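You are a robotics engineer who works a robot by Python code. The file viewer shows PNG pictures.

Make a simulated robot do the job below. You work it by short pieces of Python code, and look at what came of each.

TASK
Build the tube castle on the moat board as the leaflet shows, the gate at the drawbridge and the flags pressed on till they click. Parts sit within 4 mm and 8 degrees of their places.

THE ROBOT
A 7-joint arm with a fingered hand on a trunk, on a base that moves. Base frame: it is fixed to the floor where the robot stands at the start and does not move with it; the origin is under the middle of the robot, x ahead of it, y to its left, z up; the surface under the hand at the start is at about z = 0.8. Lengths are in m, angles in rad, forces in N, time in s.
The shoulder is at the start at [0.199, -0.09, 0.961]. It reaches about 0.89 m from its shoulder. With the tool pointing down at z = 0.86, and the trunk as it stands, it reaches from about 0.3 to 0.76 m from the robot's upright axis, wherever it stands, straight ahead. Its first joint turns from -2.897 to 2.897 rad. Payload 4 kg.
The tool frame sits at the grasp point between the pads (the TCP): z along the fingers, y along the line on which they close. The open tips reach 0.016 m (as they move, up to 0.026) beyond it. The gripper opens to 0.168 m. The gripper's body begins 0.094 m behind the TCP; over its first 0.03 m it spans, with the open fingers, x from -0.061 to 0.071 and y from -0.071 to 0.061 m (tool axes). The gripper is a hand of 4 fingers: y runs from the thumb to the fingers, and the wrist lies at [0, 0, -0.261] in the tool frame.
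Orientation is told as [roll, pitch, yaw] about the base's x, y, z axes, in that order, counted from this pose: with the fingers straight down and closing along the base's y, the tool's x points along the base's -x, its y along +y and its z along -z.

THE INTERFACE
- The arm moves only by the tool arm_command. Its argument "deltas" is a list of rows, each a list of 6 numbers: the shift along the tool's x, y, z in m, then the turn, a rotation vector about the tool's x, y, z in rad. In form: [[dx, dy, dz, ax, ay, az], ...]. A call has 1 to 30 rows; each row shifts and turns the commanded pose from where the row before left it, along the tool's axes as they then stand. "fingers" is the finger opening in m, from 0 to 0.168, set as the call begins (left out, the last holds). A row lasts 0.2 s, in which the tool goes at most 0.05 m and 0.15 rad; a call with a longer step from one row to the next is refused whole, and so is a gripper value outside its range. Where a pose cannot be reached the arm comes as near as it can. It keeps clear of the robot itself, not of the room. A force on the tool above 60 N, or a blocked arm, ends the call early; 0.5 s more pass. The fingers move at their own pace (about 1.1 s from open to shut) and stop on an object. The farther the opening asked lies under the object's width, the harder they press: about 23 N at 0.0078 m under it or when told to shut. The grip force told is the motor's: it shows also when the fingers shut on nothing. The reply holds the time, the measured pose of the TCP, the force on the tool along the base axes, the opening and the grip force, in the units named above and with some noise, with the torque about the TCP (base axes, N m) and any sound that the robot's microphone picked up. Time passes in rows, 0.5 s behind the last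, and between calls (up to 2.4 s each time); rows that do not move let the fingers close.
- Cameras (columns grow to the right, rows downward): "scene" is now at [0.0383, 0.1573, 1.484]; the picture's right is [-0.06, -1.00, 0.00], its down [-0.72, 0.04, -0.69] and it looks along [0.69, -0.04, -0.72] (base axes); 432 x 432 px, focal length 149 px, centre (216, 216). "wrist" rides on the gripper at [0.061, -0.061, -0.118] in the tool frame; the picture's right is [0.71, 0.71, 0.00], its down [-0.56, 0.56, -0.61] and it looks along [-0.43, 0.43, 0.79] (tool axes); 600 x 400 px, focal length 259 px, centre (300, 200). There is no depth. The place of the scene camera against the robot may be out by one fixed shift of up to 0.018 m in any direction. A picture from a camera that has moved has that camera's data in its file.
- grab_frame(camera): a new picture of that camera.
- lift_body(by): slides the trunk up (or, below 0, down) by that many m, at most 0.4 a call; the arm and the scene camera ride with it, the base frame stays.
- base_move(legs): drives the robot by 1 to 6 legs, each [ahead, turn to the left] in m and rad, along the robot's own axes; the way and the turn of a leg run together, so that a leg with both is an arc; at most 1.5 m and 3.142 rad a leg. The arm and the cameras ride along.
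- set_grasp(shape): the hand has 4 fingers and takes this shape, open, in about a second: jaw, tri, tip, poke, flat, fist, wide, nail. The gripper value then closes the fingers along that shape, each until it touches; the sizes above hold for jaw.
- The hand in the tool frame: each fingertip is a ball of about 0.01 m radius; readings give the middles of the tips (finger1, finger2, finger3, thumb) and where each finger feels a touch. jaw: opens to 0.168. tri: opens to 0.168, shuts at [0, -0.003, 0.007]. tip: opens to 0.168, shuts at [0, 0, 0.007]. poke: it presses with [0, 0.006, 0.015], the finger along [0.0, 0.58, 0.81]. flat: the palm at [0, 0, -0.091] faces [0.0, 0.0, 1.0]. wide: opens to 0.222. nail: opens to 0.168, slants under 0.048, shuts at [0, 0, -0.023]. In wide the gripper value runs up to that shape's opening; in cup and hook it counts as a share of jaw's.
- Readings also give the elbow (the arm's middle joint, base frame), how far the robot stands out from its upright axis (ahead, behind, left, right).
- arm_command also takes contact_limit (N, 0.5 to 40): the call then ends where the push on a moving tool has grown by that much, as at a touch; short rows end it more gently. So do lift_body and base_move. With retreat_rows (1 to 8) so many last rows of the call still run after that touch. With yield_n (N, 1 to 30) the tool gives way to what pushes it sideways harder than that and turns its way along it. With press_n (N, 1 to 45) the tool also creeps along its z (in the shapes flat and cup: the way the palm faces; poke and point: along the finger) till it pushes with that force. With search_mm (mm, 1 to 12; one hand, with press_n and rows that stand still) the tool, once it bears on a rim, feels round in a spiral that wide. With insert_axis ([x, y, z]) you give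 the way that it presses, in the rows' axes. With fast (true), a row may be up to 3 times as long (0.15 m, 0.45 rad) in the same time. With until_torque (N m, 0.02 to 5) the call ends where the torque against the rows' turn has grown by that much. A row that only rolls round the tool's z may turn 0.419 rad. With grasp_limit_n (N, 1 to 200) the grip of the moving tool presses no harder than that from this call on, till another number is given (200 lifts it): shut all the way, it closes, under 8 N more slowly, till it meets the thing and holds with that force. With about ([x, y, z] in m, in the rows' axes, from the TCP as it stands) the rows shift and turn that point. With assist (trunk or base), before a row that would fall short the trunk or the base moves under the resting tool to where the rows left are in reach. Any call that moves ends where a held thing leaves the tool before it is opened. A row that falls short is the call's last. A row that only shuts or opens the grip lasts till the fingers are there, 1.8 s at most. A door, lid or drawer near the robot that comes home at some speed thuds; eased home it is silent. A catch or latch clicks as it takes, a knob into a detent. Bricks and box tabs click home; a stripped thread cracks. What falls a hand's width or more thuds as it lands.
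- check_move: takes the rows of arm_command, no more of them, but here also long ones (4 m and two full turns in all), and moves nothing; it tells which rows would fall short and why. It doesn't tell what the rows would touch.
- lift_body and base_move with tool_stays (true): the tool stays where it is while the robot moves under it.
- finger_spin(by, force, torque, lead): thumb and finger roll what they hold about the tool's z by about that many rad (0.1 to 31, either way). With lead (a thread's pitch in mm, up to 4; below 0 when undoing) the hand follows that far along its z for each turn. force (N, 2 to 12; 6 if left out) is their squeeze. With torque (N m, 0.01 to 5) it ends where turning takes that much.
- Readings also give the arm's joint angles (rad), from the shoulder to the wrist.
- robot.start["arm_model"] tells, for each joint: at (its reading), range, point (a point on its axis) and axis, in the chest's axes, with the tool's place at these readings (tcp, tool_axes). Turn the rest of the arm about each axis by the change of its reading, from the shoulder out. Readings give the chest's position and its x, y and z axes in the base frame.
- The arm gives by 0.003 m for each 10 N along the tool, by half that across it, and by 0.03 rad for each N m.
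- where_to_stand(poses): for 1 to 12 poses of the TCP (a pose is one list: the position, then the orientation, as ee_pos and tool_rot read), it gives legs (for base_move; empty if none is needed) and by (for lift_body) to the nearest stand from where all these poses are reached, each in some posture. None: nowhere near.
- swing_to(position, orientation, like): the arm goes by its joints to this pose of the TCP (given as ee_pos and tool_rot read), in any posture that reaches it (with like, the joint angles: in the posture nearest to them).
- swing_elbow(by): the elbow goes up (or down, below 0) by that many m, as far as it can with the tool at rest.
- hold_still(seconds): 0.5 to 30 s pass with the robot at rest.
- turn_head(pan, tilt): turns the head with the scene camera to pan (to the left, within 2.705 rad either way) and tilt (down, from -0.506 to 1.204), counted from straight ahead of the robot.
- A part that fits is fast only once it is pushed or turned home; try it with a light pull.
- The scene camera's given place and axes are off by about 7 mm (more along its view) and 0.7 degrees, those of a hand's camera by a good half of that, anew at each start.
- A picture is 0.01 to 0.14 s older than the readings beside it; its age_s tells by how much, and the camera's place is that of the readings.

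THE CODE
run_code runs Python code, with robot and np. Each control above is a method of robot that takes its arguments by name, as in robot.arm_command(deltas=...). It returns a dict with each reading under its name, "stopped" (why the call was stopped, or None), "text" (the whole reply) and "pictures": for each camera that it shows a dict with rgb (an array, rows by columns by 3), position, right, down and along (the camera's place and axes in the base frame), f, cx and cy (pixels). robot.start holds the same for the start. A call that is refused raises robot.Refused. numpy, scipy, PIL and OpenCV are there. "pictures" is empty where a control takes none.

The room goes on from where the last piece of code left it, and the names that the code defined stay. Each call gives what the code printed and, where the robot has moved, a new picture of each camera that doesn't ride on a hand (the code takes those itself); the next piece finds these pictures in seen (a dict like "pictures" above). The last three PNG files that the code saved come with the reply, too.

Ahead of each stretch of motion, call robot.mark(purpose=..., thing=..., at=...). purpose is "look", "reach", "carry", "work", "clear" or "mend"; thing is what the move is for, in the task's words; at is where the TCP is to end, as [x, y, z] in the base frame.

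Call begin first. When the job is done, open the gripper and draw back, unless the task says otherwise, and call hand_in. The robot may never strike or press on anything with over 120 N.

Request:
begin()

```text
The code runs in /workdir/runs/start0.
t: 0.0
ee_pos: [0.3396, 0.1841, 1.0502]
tool_rot: [-0.001, -0.001, 0.001]
wrist_force: [0.0, 0.2, -0.3]
ft_torque: [0.0, 0.0, -0.03]
gripper_width: 0.1678
gripper_force: 0.0
shape: jaw
fingertips: [[0.0936, 0.0004, 0.0074], [-0.0007, 0.0922, 0.0064], [-0.0935, 0.0, 0.007], [0.0002, -0.0936, 0.0071]]
joint angles: [0.576, -1.672, -0.061, 1.737, -0.003, 1.466, -0.471]
elbow: [0.2084, -0.0732, 1.3039]
trunk travel left (down, up): [-0.525, 0.065]
robot x, y, heading: [0.0004, 0.0031, 0.002]
stands out: [0.445, 0.255, 0.289, 0.267]
chest position: [-0.0008, -0.0002, 1.0415]
chest axes: [[1.0, 0.0, 0.0], [0.0, 1.0, -0.0001], [0.0, 0.0001, 1.0]]
head pan, tilt: [-0.059, 0.806]
at 0 s; pictures: scene
```

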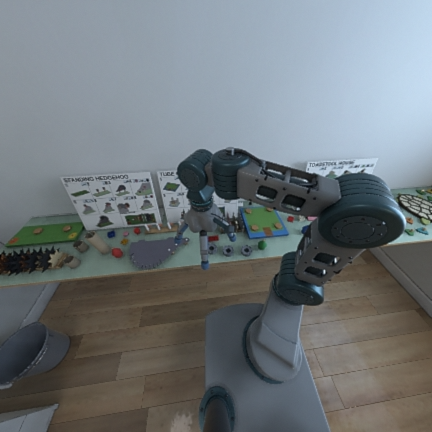

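```python
from PIL import Image
import numpy as np, json
print({k:v for k,v in robot.start.items() if k not in('pictures','text')})
def save(p,name,scale=1,crop=None):
    im=Image.fromarray(p['rgb'])
    if crop: im=im.crop(crop)
    if scale!=1: im=im.resize((int(im.width*scale),int(im.height*scale)),Image.LANCZOS)
    im.save(name)
r=robot.grab_frame(camera='wrist'); print(r.keys())
w=r['pictures']['wrist']; print({k:v for k,v in w.items() if k!='rgb'})
save(w,'w0.png',2)
s=robot.grab_frame(camera='scene')['pictures']['scene']; print({k:v for k,v in s.items() if k!='rgb'})
save(s,'s0.png',4,(120,140,400,300))
```

```text
{'stopped': None, 't': 0.0, 'ee_pos': [0.3396, 0.1841, 1.0502], 'tool_rot': [-0.001, -0.001, 0.001], 'wrist_force': [0.0, 0.2, -0.3], 'ft_torque': [0.0, 0.0, -0.03], 'gripper_width': 0.1678, 'gripper_force': 0.0, 'shape': 'jaw', 'fingertips': [[0.0936, 0.0004, 0.0074], [-0.0007, 0.0922, 0.0064], [-0.0935, 0.0, 0.007], [0.0002, -0.0936, 0.0071]], 'joint angles': [0.576, -1.672, -0.061, 1.737, -0.003, 1.466, -0.471], 'elbow': [0.2084, -0.0732, 1.3039], 'trunk travel left (down, up)': [-0.525, 0.065], 'robot x, y, heading': [0.0004, 0.0031, 0.002], 'stands out': [0.445, 0.255, 0.289, 0.267], 'chest position': [-0.0008, -0.0002, 1.0415], 'chest axes': [[1.0, 0.0, 0.0], [0.0, 1.0, -0.0001], [0.0, 0.0001, 1.0]], 'head pan, tilt': [-0.059, 0.806], 'arm_model': {'at': [0.57631, -1.67272, -0.06091, 1.73625, -0.00279, 1.46643, -0.47159], 'range': [[-2.86234, 2.86234], [-2.35619, 2.35619], [-1.46608, 2.05949], [0.03491, 2.56563], [-1.46608, 1.46608], [-2.00713, 2.00713], [-3.00197, 3.00197]], 'point': [[0.06, 0.0, -0.1597], [0.1992, -0.0905, -0.0797], [0.1992, -0.0905, 0.0001], [0.2083, -0.0728, 0.264], [0.3061, 0.1176, 0.2778], [0.3399, 0.184, 0.27], [0.3399,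 0.184, 0.2]], 'axis': [[0.0, 0.0001, -1.0], [0.0, 0.0001, -1.0], [-0.8895, 0.4569, 0.0], [-0.8895, 0.4569, 0.0], [-0.0476, -0.0926, -0.9946], [-0.8908, 0.4544, 0.0003], [-0.0003, 0.0002, -1.0]], 'slides': [False, False, False, False, False, False, False], 'tcp': [0.3399, 0.184, 0.0092], 'tool_axes': [[-1.0, 0.0, 0.0003], [0.0, 1.0, 0.0002], [-0.0003, 0.0002, -1.0]]}}
dict_keys(['stopped', 'text', 'taken', 'pictures'])
{'position': array([0.2788, 0.1237, 1.1667]), 'right': array([-0.7075,  0.7067,  0.0008]), 'down': array([0.5581, 0.5581, 0.614 ]), 'along': array([ 0.4335,  0.4349, -0.7893]), 'f': 259.1, 'cx': 300.0, 'cy': 200.0, 'age_s': 0.051}
{'position': array([0.0383, 0.1573, 1.484 ]), 'right': array([-5.890e-02, -9.983e-01,  1.000e-04]), 'down': array([-0.7207,  0.0425, -0.6919]), 'along': array([ 0.6907, -0.0408, -0.722 ]), 'f': 149.1, 'cx': 216.0, 'cy': 216.0, 'age_s': 0.033}
at 0 s; pictures: w0.png, s0.png
```

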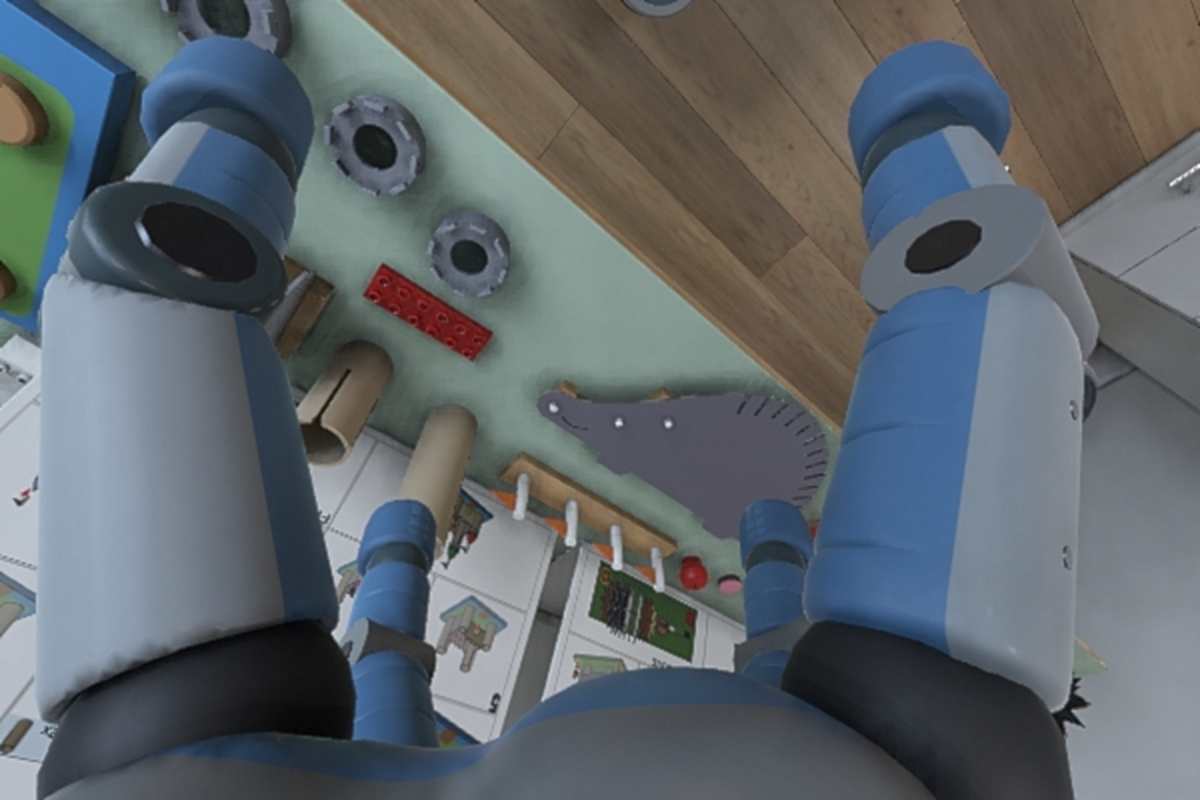

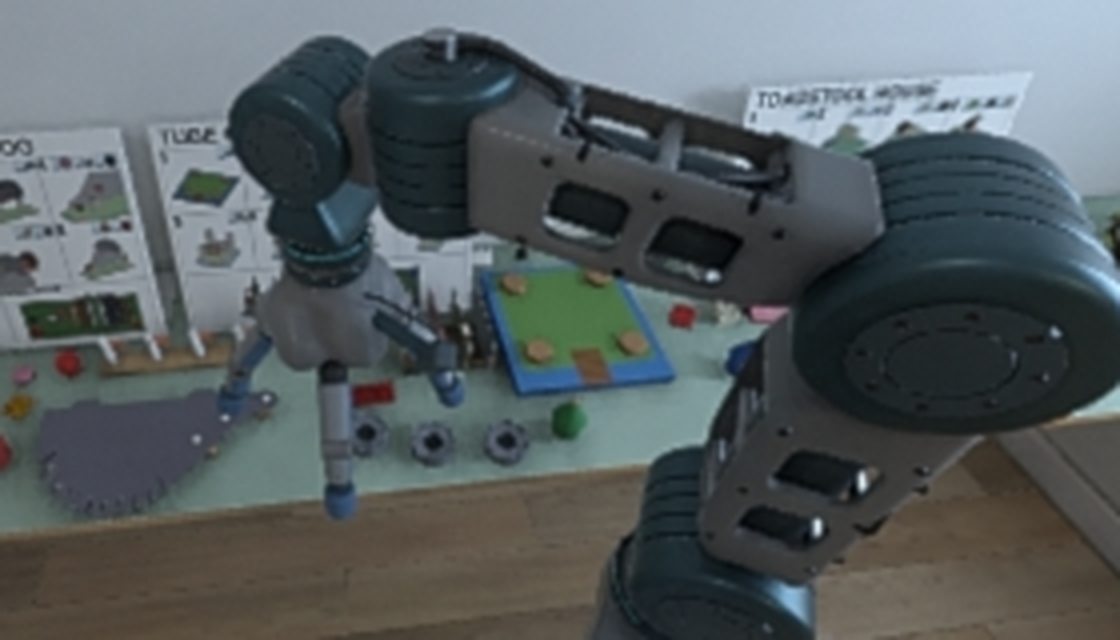

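```python
from scipy.spatial.transform import Rotation as Rot
import cv2
def ray(p,u,v):
    d=np.array(p['along'])+np.array(p['right'])*(u-p['cx'])/p['f']+np.array(p['down'])*(v-p['cy'])/p['f']
    return np.array(p['position']),d/np.linalg.norm(d)
def onz(p,u,v,z):
    o,d=ray(p,u,v); return o+d*(z-o[2])/d[2]
def proj(p,X):
    X=np.asarray(X,float)-p['position']; a=X@p['along']
    return np.stack([p['cx']+p['f']*(X@p['right'])/a,p['cy']+p['f']*(X@p['down'])/a],-1)
def tri(obs):
    A=np.zeros((3,3));b=np.zeros(3)
    for p,u,v in obs:
        o,d=ray(p,u,v);M=np.eye(3)-np.outer(d,d);A+=M;b+=M@o
    X=np.linalg.solve(A,b)
    return X,[np.round(proj(p,X)-[u,v],1) for p,u,v in obs]
def ortho(p,z,xr,yr,res=0.001):
    xs=np.arange(xr[1],xr[0],-res);ys=np.arange(yr[1],yr[0],-res)
    X,Y=np.meshgrid(xs,ys,indexing='ij')
    uv=proj(p,np.stack([X,Y,np.full_like(X,z)],-1)).astype(np.float32)
    return cv2.remap(p['rgb'],uv[...,0]-0.5,uv[...,1]-0.5,cv2.INTER_CUBIC)
np.set_printoptions(precision=4,suppress=True)
S=lambda x,y:(120+x/4,140+y/4)
print(tri([(s,*S(432,440)),(w,374/2,146/2)]))
print(tri([(s,*S(368,432)),(w,468/2,256/2)]))
print(tri([(s,*S(268,399)),(w,553/2,407/2)]))
print(tri([(s,*S(517,391)),(w,133/2,73/2)]))
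for n,q in dict(bFL=(517,391),bFR=(676,378),bBL=(480,268),edge=(300,507),edge2=(650,470),leafL=(195,335),flag=(150,365),tree=(568,420)).items(): print(n,onz(s,*S(*q),0.8))
Image.fromarray(ortho(s,0.8,(0.35,0.95),(-0.6,0.8))).save('o.png')
save(s,'s1.png',3)
```

```text
(array([0.4181, 0.0781, 0.8429]), [array([-0.4,  0.1]), array([-1.7, -1.2])])
(array([0.4241, 0.1546, 0.8608]), [array([-0.2, -0.2]), array([-0.2, -0.9])])
(array([0.4881, 0.28  , 0.845 ]), [array([0. , 0.2]), array([-0.3,  0.6])])
(array([ 0.5122, -0.0553,  0.794 ]), [array([-0.3,  0.9]), array([-4.7,  1.5])])
bFL [ 0.5141 -0.0565  0.8   ]
bFR [ 0.523  -0.2866  0.8   ]
bBL [ 0.7671 -0.0479  0.8   ]
edge [0.3624 0.2389 0.8   ]
edge2 [ 0.3852 -0.1974  0.8   ]
leafL [0.6446 0.408  0.8   ]
flag [0.5905 0.4638 0.8   ]
tree [ 0.4634 -0.1146  0.8   ]
at 0 s; pictures: o.png, s1.png
```

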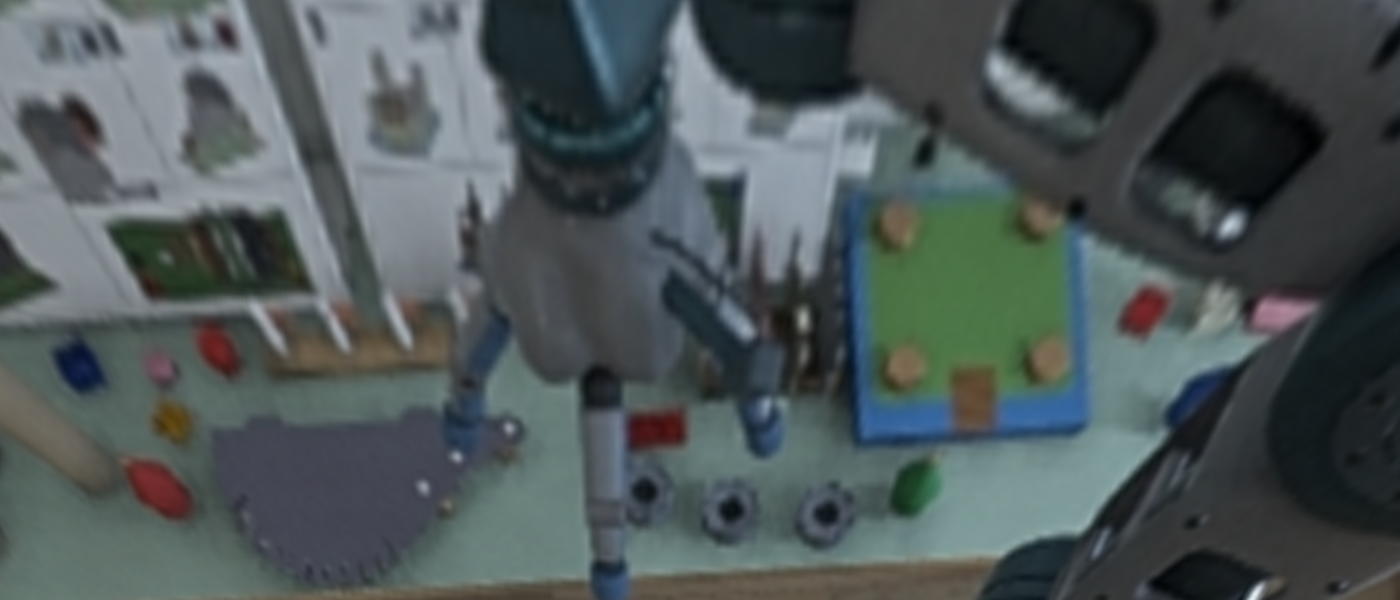

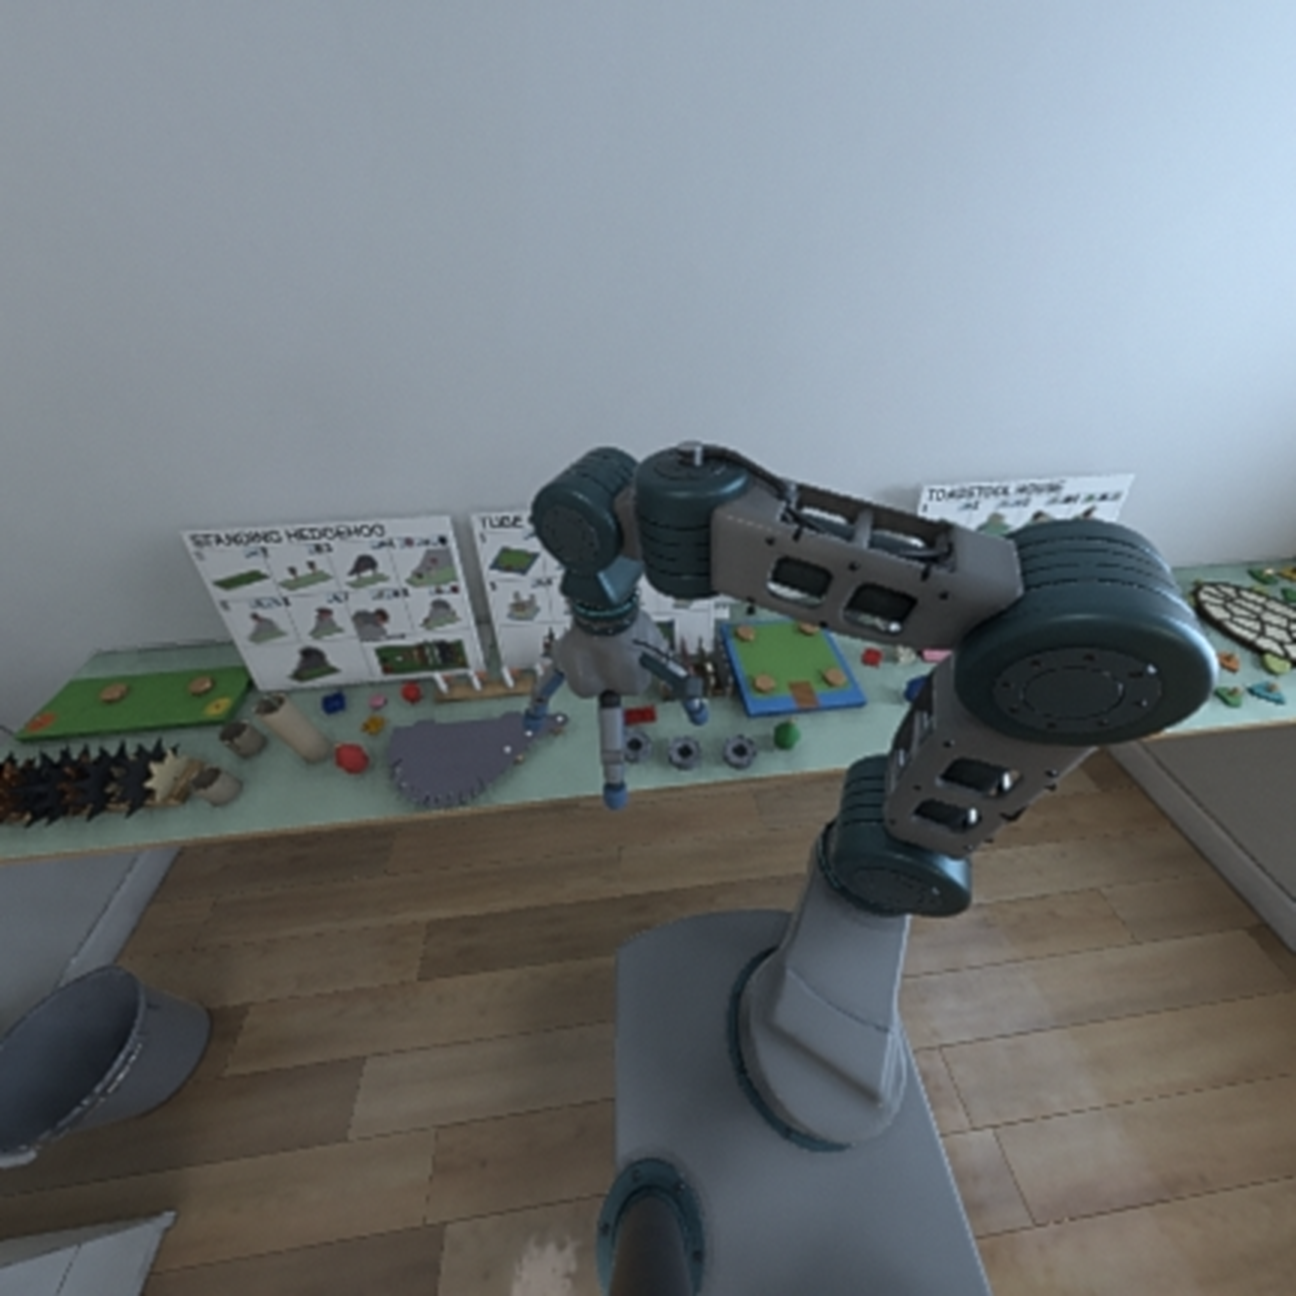

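```python
from scipy.optimize import least_squares
bl=onz(s,258/3,690/3,0.8);br=onz(s,487/3,668/3,0.8);print(bl,br)
def f(q):
    d=np.array([q[0],0,q[1]])
    return np.r_[proj(s,bl+d)-[180/3,531/3],proj(s,br+d)-[452/3,516/3]]
o=least_squares(f,[0.1,0.3]);print(o.x,o.fun)
R0=np.diag([-1.,1,-1])
def Rof(rpy): return Rot.from_euler('xyz',rpy).as_matrix()@R0
def rpyof(R): return Rot.from_matrix(R@R0).as_euler('xyz')
def Rz(a): return Rot.from_euler('z',a).as_matrix()
def Ry(a): return Rot.from_euler('y',a).as_matrix()
def Rx(a): return Rot.from_euler('x',a).as_matrix()
last=robot.start
CAMP=Rof(last['tool_rot']).T@(w['position']-np.array(last['ee_pos']))
CAMR=Rof(last['tool_rot']).T@np.stack([w['right'],w['down'],w['along']],1)
print(CAMP,CAMR)
print(robot.grab_frame(camera='wrist')['taken'])
import inspect
print([m for m in dir(robot) if not m.startswith('_')])
```

```text
[0.6244 0.8818 0.8   ] [0.6557 0.4484 0.8   ]
[0.0979 0.2882] [-0.2452  0.4711  0.7294 -0.5165]
[ 0.0607 -0.0605 -0.1165] [[ 0.7068 -0.5593 -0.4331]
 [ 0.7074  0.5569  0.4353]
 [-0.0022 -0.614   0.7893]]

['Refused', 'start']
at 0 s; pictures: none, as the robot has not moved
```

```python
from scipy.spatial.transform import Slerp
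PICS={}
class St: pass
st=St(); st.p=np.array(last['ee_pos']); st.R=Rof(last['tool_rot']); st.r=last
def sync(r):
    st.r=r; st.p=np.array(r['ee_pos']); st.R=Rof(r['tool_rot'])
def rows_from(poses,p0=None,R0_=None):
    p=st.p if p0 is None else p0; R=st.R if R0_ is None else R0_; rows=[]
    for q,Q in poses:
        rows.append([float(x) for x in np.r_[R.T@(q-p),Rot.from_matrix(R.T@Q).as_rotvec()]]); p,R=q,Q
    return rows
def path(wps,v=0.04,wv=0.13,blend=0.03,ease=True):
    # waypoints (p,R): corners rounded, eased at both ends
    P=[st.p]+[np.asarray(a,float) for a,_ in wps]; Rs=[st.R]
    for _,b in wps: Rs.append(Rs[-1] if b is None else b)
    L=[max(np.linalg.norm(P[i+1]-P[i])/v,Rot.from_matrix(Rs[i].T@Rs[i+1]).magnitude()/wv,1e-3) for i in range(len(wps))]
    T=np.r_[0,np.cumsum(L)]; sl=Slerp(T,Rot.from_matrix(np.array(Rs))); P=np.array(P)
    def pos(t):
        lin=lambda t:np.array([np.interp(t,T,P[:,k]) for k in range(3)])
        for i in range(1,len(T)-1):
            h=min(blend/v,L[i-1]/2,L[i]/2)
            if h>0 and abs(t-T[i])<h:
                u=(t-T[i]+h)/(2*h); return (1-u)**2*lin(T[i]-h)+2*u*(1-u)*P[i]+u*u*lin(T[i]+h)
        return lin(t)
    n=int(np.ceil(T[-1]+(1 if ease and T[-1]>1 else 0))); wgt=np.ones(n)
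    if ease and n>2: wgt[0]=wgt[-1]=0.5
    ts=np.cumsum(wgt)/wgt.sum()*T[-1]
    return [(pos(t),sl(min(t,T[-1])).as_matrix()) for t in ts]
def brief(r):
    print('t',r['t'],'pos',r['ee_pos'],'rot',r['tool_rot'],'F',r['wrist_force'],'T',r['ft_torque'],'w',r['gripper_width'],'gf',r['gripper_force'],'stop',r['stopped'])
    ex=[l for l in r['text'].split('\n') if not l.startswith(('t:','ee_pos','tool_rot','wrist_force','ft_torque','gripper_','shape','fingertips','joint angles','elbow','trunk','robot x','stands','chest','head pan'))]
    if ex: print('   ',ex)
def run(poses,hold=0,**kw):
    rows=rows_from(poses)+[[0.]*6]*hold
    for i in range(0,len(rows),30):
        r=robot.arm_command(deltas=rows[i:i+30],**kw)
        if r['stopped']: break
    sync(r); brief(r); return r
def go(wps,v=0.04,wv=0.13,blend=0.03,hold=0,ease=True,**kw):
    return run(path(wps,v,wv,blend,ease),hold,**kw)
def check(wps):
    ps=[];R=st.R
    for a,b in wps:
        R=R if b is None else b; ps.append((np.asarray(a,float),R))
    print(robot.check_move(deltas=rows_from(ps))['text'])
def snap(name,cam='wrist'):
    p=robot.grab_frame(camera=cam)['pictures'][cam]; p['tcp']=st.p.copy(); p['R']=st.R.copy(); PICS[name]=p; return p
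def savew(p,name,scale=2,crop=None):
    im=Image.fromarray(p['rgb'])
    if crop: im=im.crop(crop)
    im.resize((int(im.width*scale),int(im.height*scale)),Image.LANCZOS).rotate(180).save(name)
Rl=Rz(0.05)@Ry(-0.52)@Rz(-np.pi/4)@R0
pc=np.array([0.43,0.155,1.17]); pl=pc-Rl@CAMP
print(pl,rpyof(Rl))
def fake(p,R):
    C=R@CAMR; return dict(position=p+R@CAMP,right=C[:,0],down=C[:,1],along=C[:,2],f=259.1,cx=300,cy=200)
print(proj(fake(pl,Rl),[[0.66,0.39,0.8],[0.69,-0.05,0.8],[0.76,0.39,1.09],[0.79,-0.05,1.09]]))
check([(pl,Rl)])
```

```text
[0.5621 0.1614 1.1115] [ 0.3847 -0.359  -0.806 ]
[[458.0884  21.524 ]
 [147.2435  27.3807]
 [462.8705 241.3521]
 [136.291  243.3233]]
every row is in reach
fingertips at the last pose, as now bent (base frame): [[0.506, 0.224, 1.072], [0.62, 0.23, 1.138], [0.626, 0.098, 1.137], [0.512, 0.093, 1.072]]
at 0 s; pictures: scene
```

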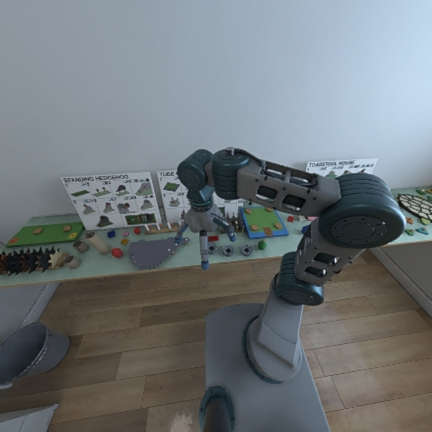

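```python
robot.mark(purpose='look',thing='leaflet',at=list(pl))
r=go([(pl,Rl)])
print(r['joint angles'],r['elbow'],r['pictures'].keys())
p=snap('L1'); savew(p,'a.png',2.5)
```

```text
t 2.1 pos [0.5633, 0.1627, 1.1092] rot [0.38, -0.355, -0.808] F [-0.5, -0.4, 0.0] T [-0.02, 0.04, 0.02] w 0.1678 gf 0.0 stop None
    ["joints allow a turn about the tool's z of: [4.189, -2.094]"]
[0.412, -1.389, 0.063, 1.504, 0.934, 1.059, -0.789] [0.2403, -0.0204, 1.3002] dict_keys([])
at 2 s; pictures: scene, a.png
```

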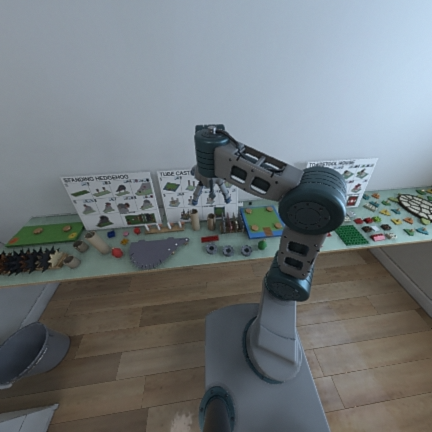

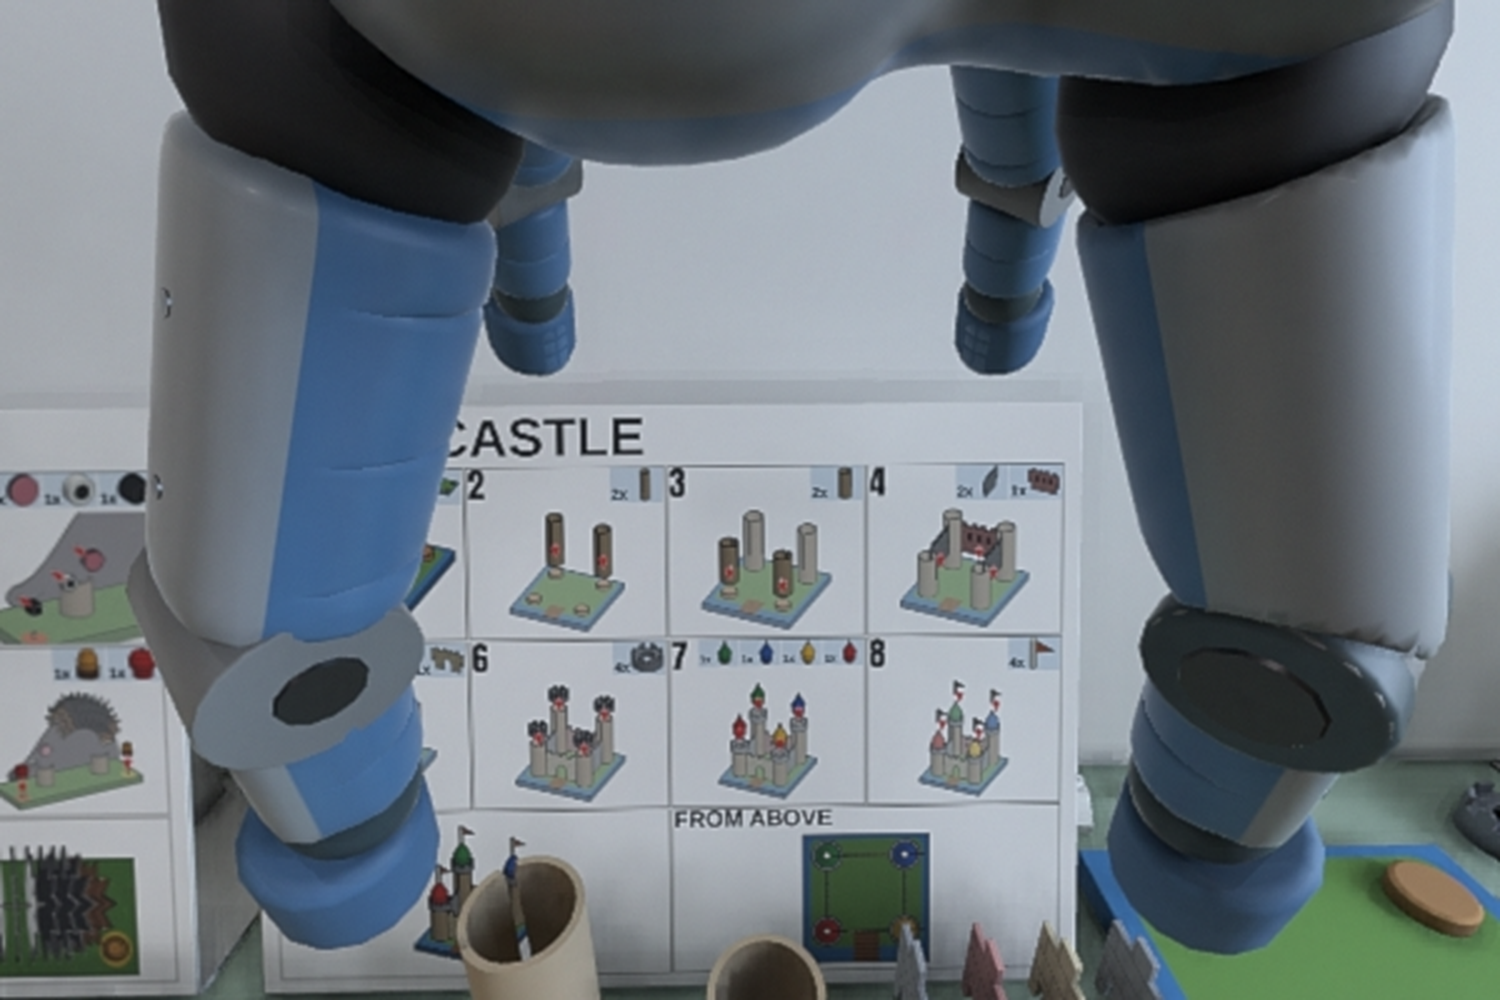

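```python
def snapavg(name,cam='wrist',n=6):
    ps=[robot.grab_frame(camera=cam)['pictures'][cam] for _ in range(n)]
    p=dict(ps[-1]); p['rgb']=np.mean([q['rgb'].astype(float) for q in ps],0).round().astype(np.uint8)
    for k in('position','right','down','along'): p[k]=np.mean([q[k] for q in ps],0)
    p['tcp']=st.p.copy(); p['R']=st.R.copy(); PICS[name]=p
    return p
p=snapavg('L1')
savew(p,'a.png',6,(170,70,440,220))
savew(p,'b.png',5,(150,0,460,90))
s2=snapavg('S2','scene')
save(s2,'c.png',5,(130,180,432,275))
```

```text
at 2 s; pictures: a.png, b.png, c.png
```

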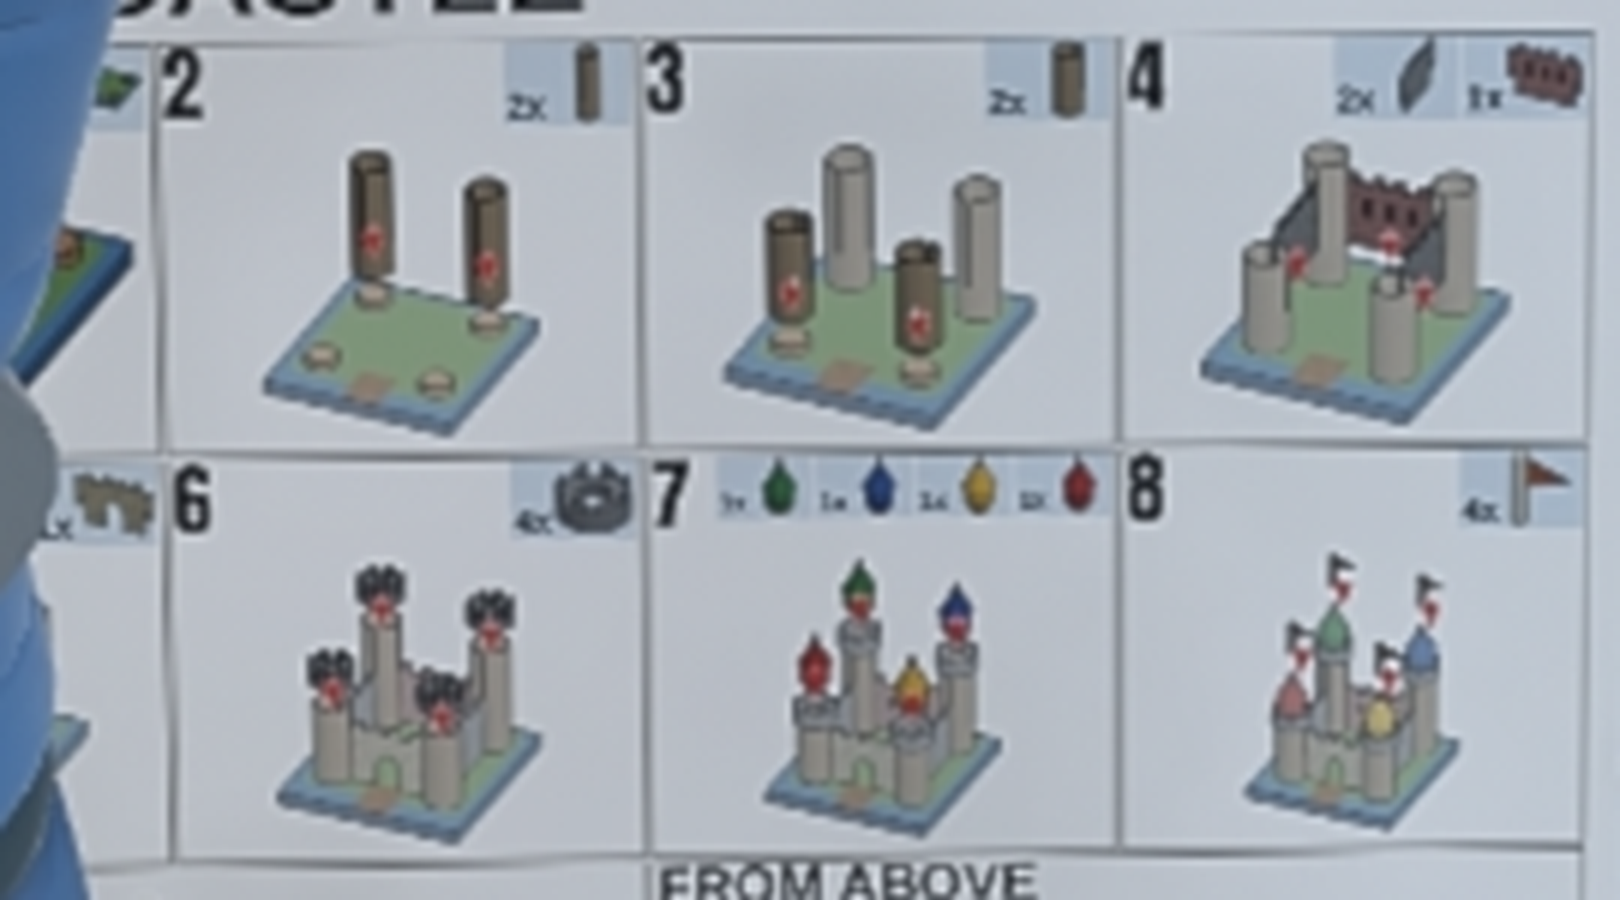

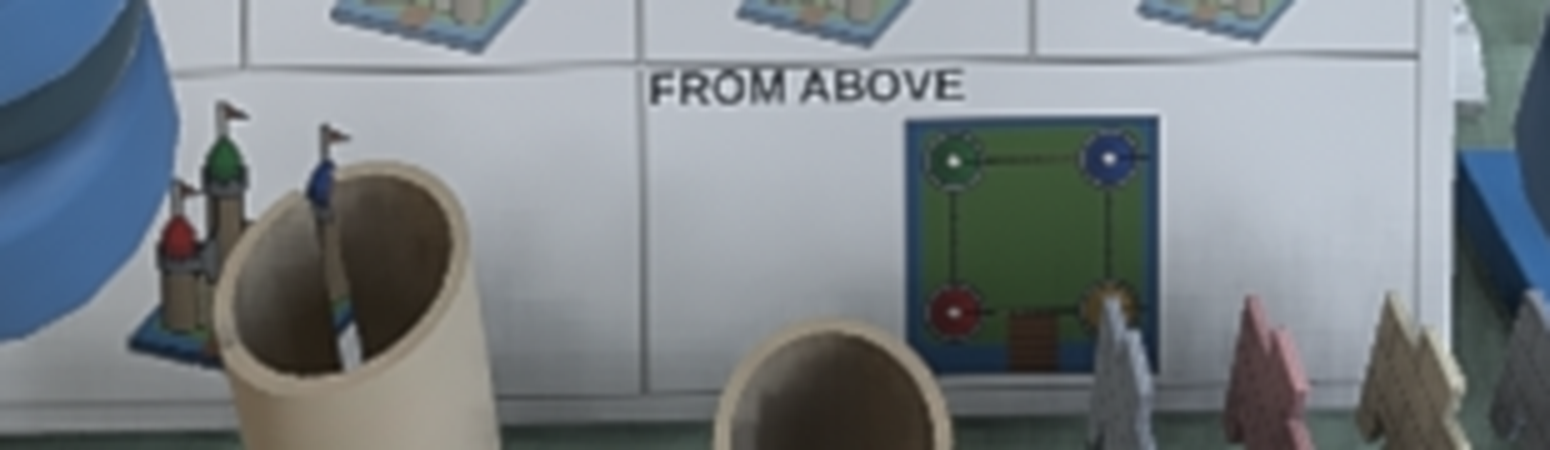

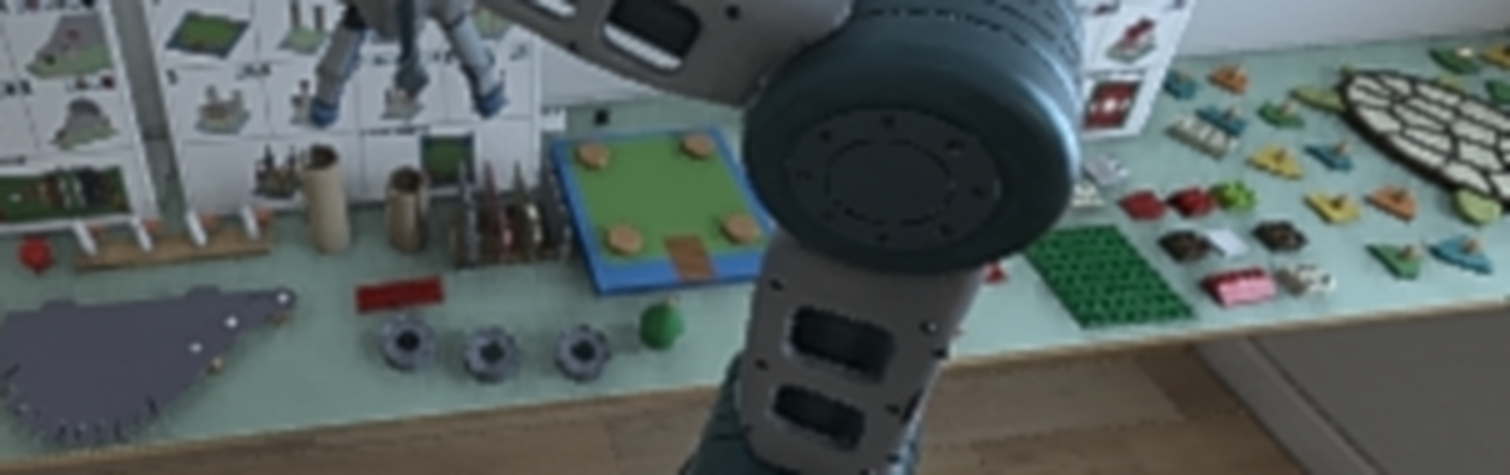

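```python
s2=snapavg('S2','scene',12)
save(s2,'a.png',9,(0,200,170,290))
s0=s
save(s0,'b.png',9,(230,180,400,270))
savew(PICS['L1'],'c.png',7,(0,0,170,130))
```

```text
at 2 s; pictures: a.png, b.png, c.png
```

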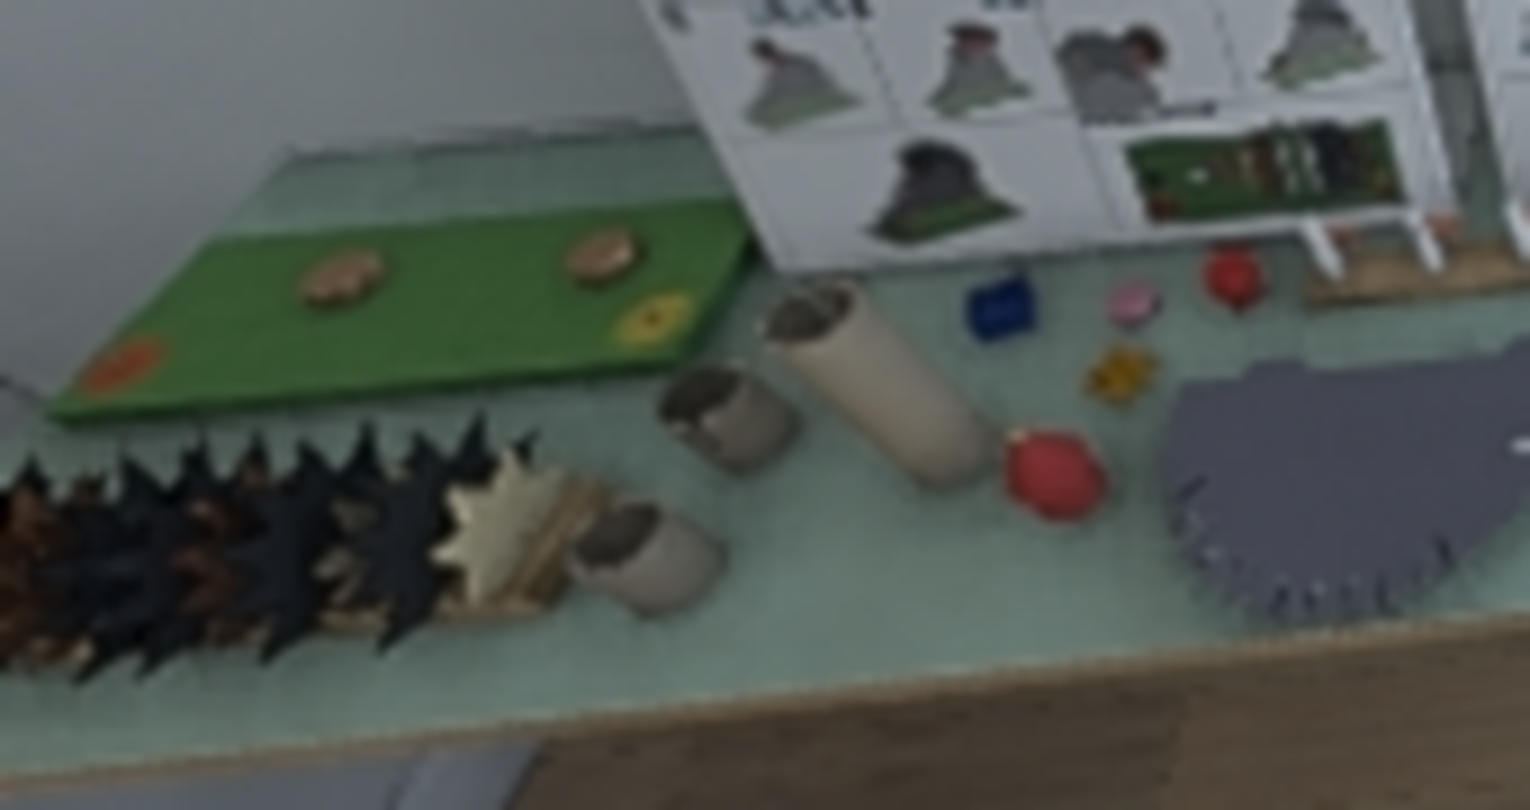

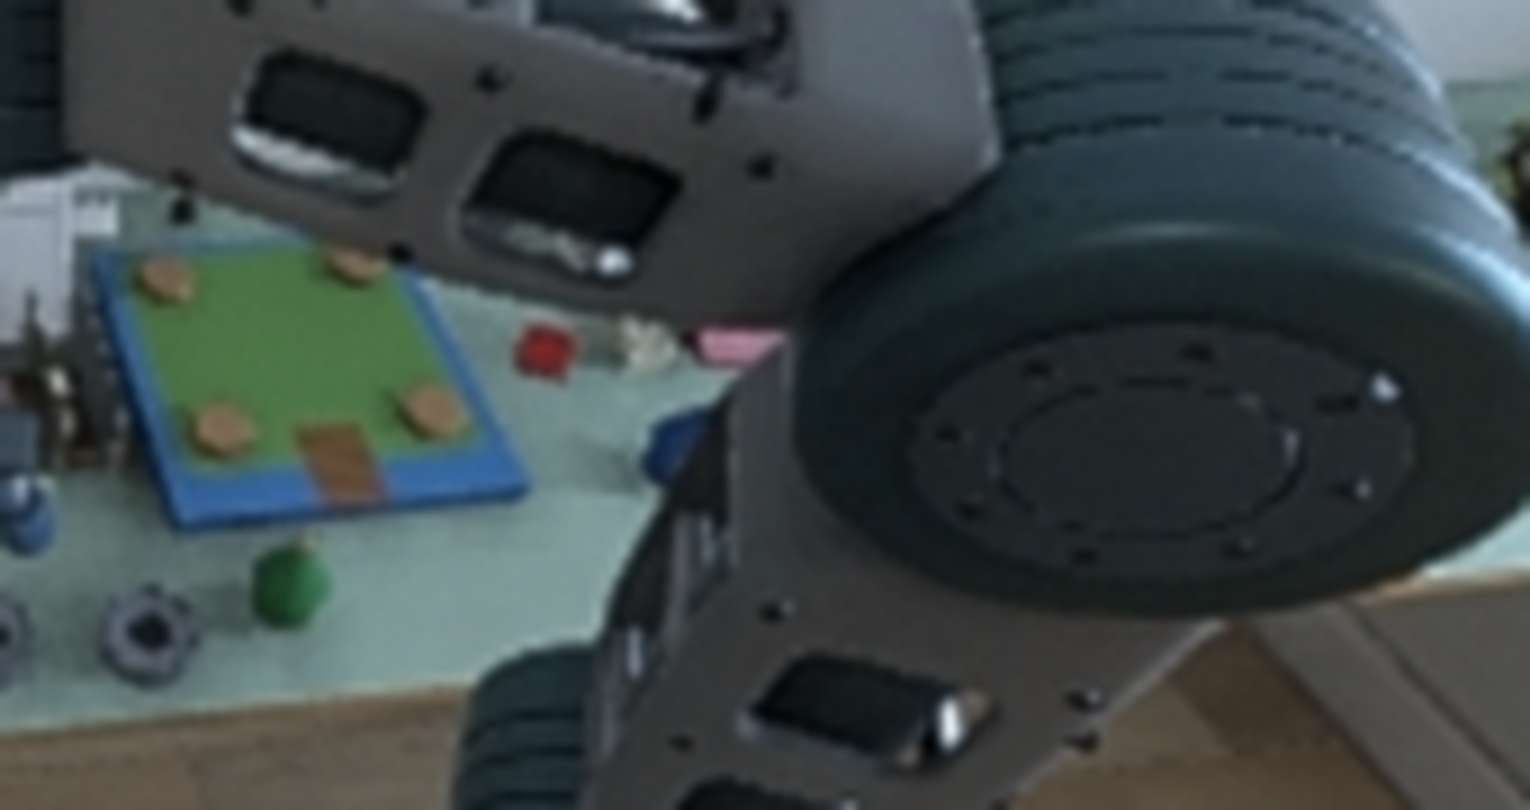

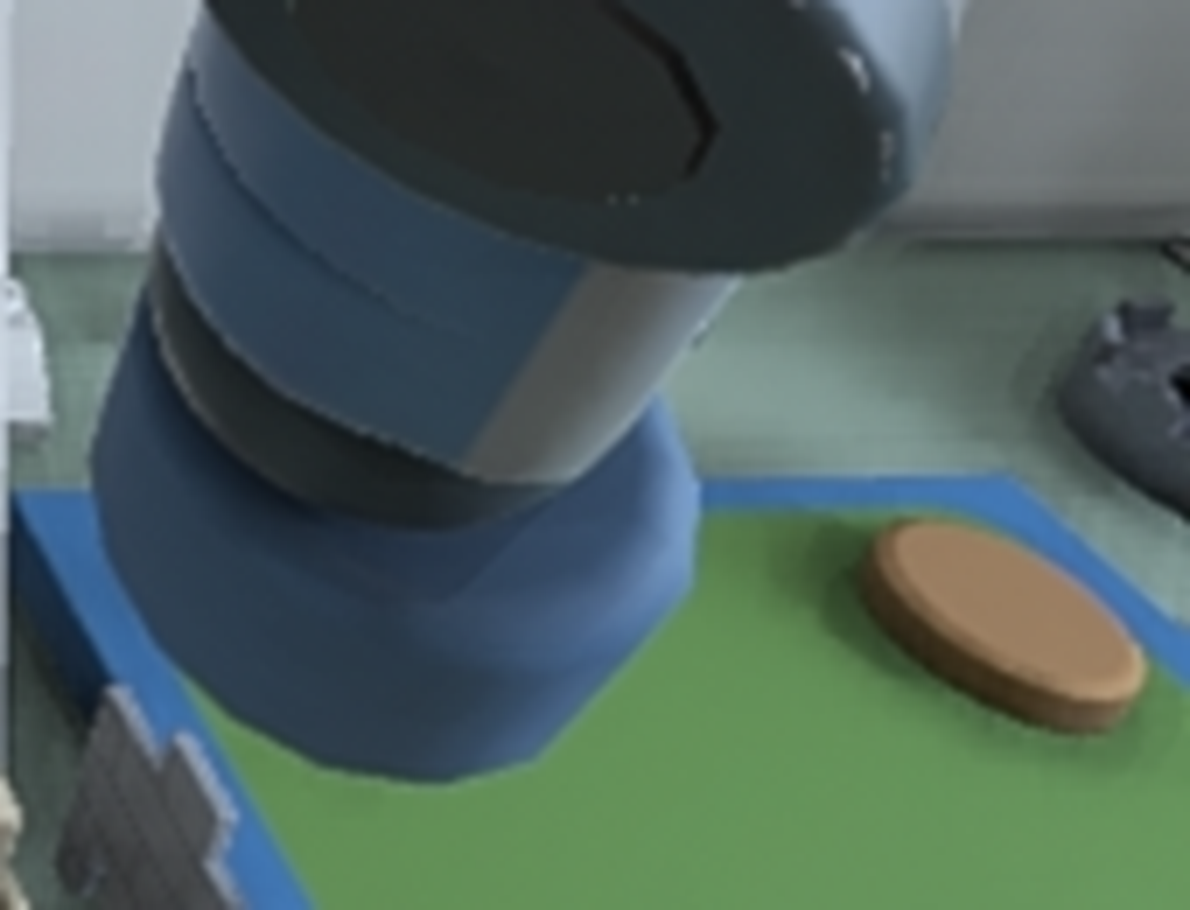

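```python
def Rdown(yaw): return Rz(yaw)@R0
RA=Rdown(-np.pi/4); pA=np.array([0.47,0.0,1.18])-RA@CAMP
RB=Rdown(-np.pi/4-0.2); pB=np.array([0.47,-0.29,1.20])-RB@CAMP
robot.mark(purpose='look',thing='moat board and castle parts',at=list(pB))
r=go([(pA,RA)])
p=snapavg('A'); savew(p,'a.png',2.5)
r=go([(pB,RB)])
p=snapavg('B'); savew(p,'b.png',2.5)
print(r['joint angles'],r['stands out'])
s3=snapavg('S3','scene')
```

```text
t 4.0 pos [0.5562, -0.0002, 1.0644] rot [0.002, 0.003, -0.781] F [-0.1, 0.4, -0.7] T [0.01, -0.03, -0.01] w 0.1678 gf 0.0 stop None
    ["joints allow a turn about the tool's z of: [4.887, -3.316]"]
t 6.2 pos [0.552, -0.3097, 1.0867] rot [0.007, -0.002, -0.985] F [0.0, 0.3, 0.6] T [0.03, 0.02, 0.02] w 0.1678 gf 0.1 stop None
    ["joints allow a turn about the tool's z of: [4.363, -1.92]"]
[0.621, -0.086, 0.41, 1.005, 0.033, 1.723, -1.15] [0.645, 0.255, 0.267, 0.402]
at 6 s; pictures: scene, a.png, b.png
```

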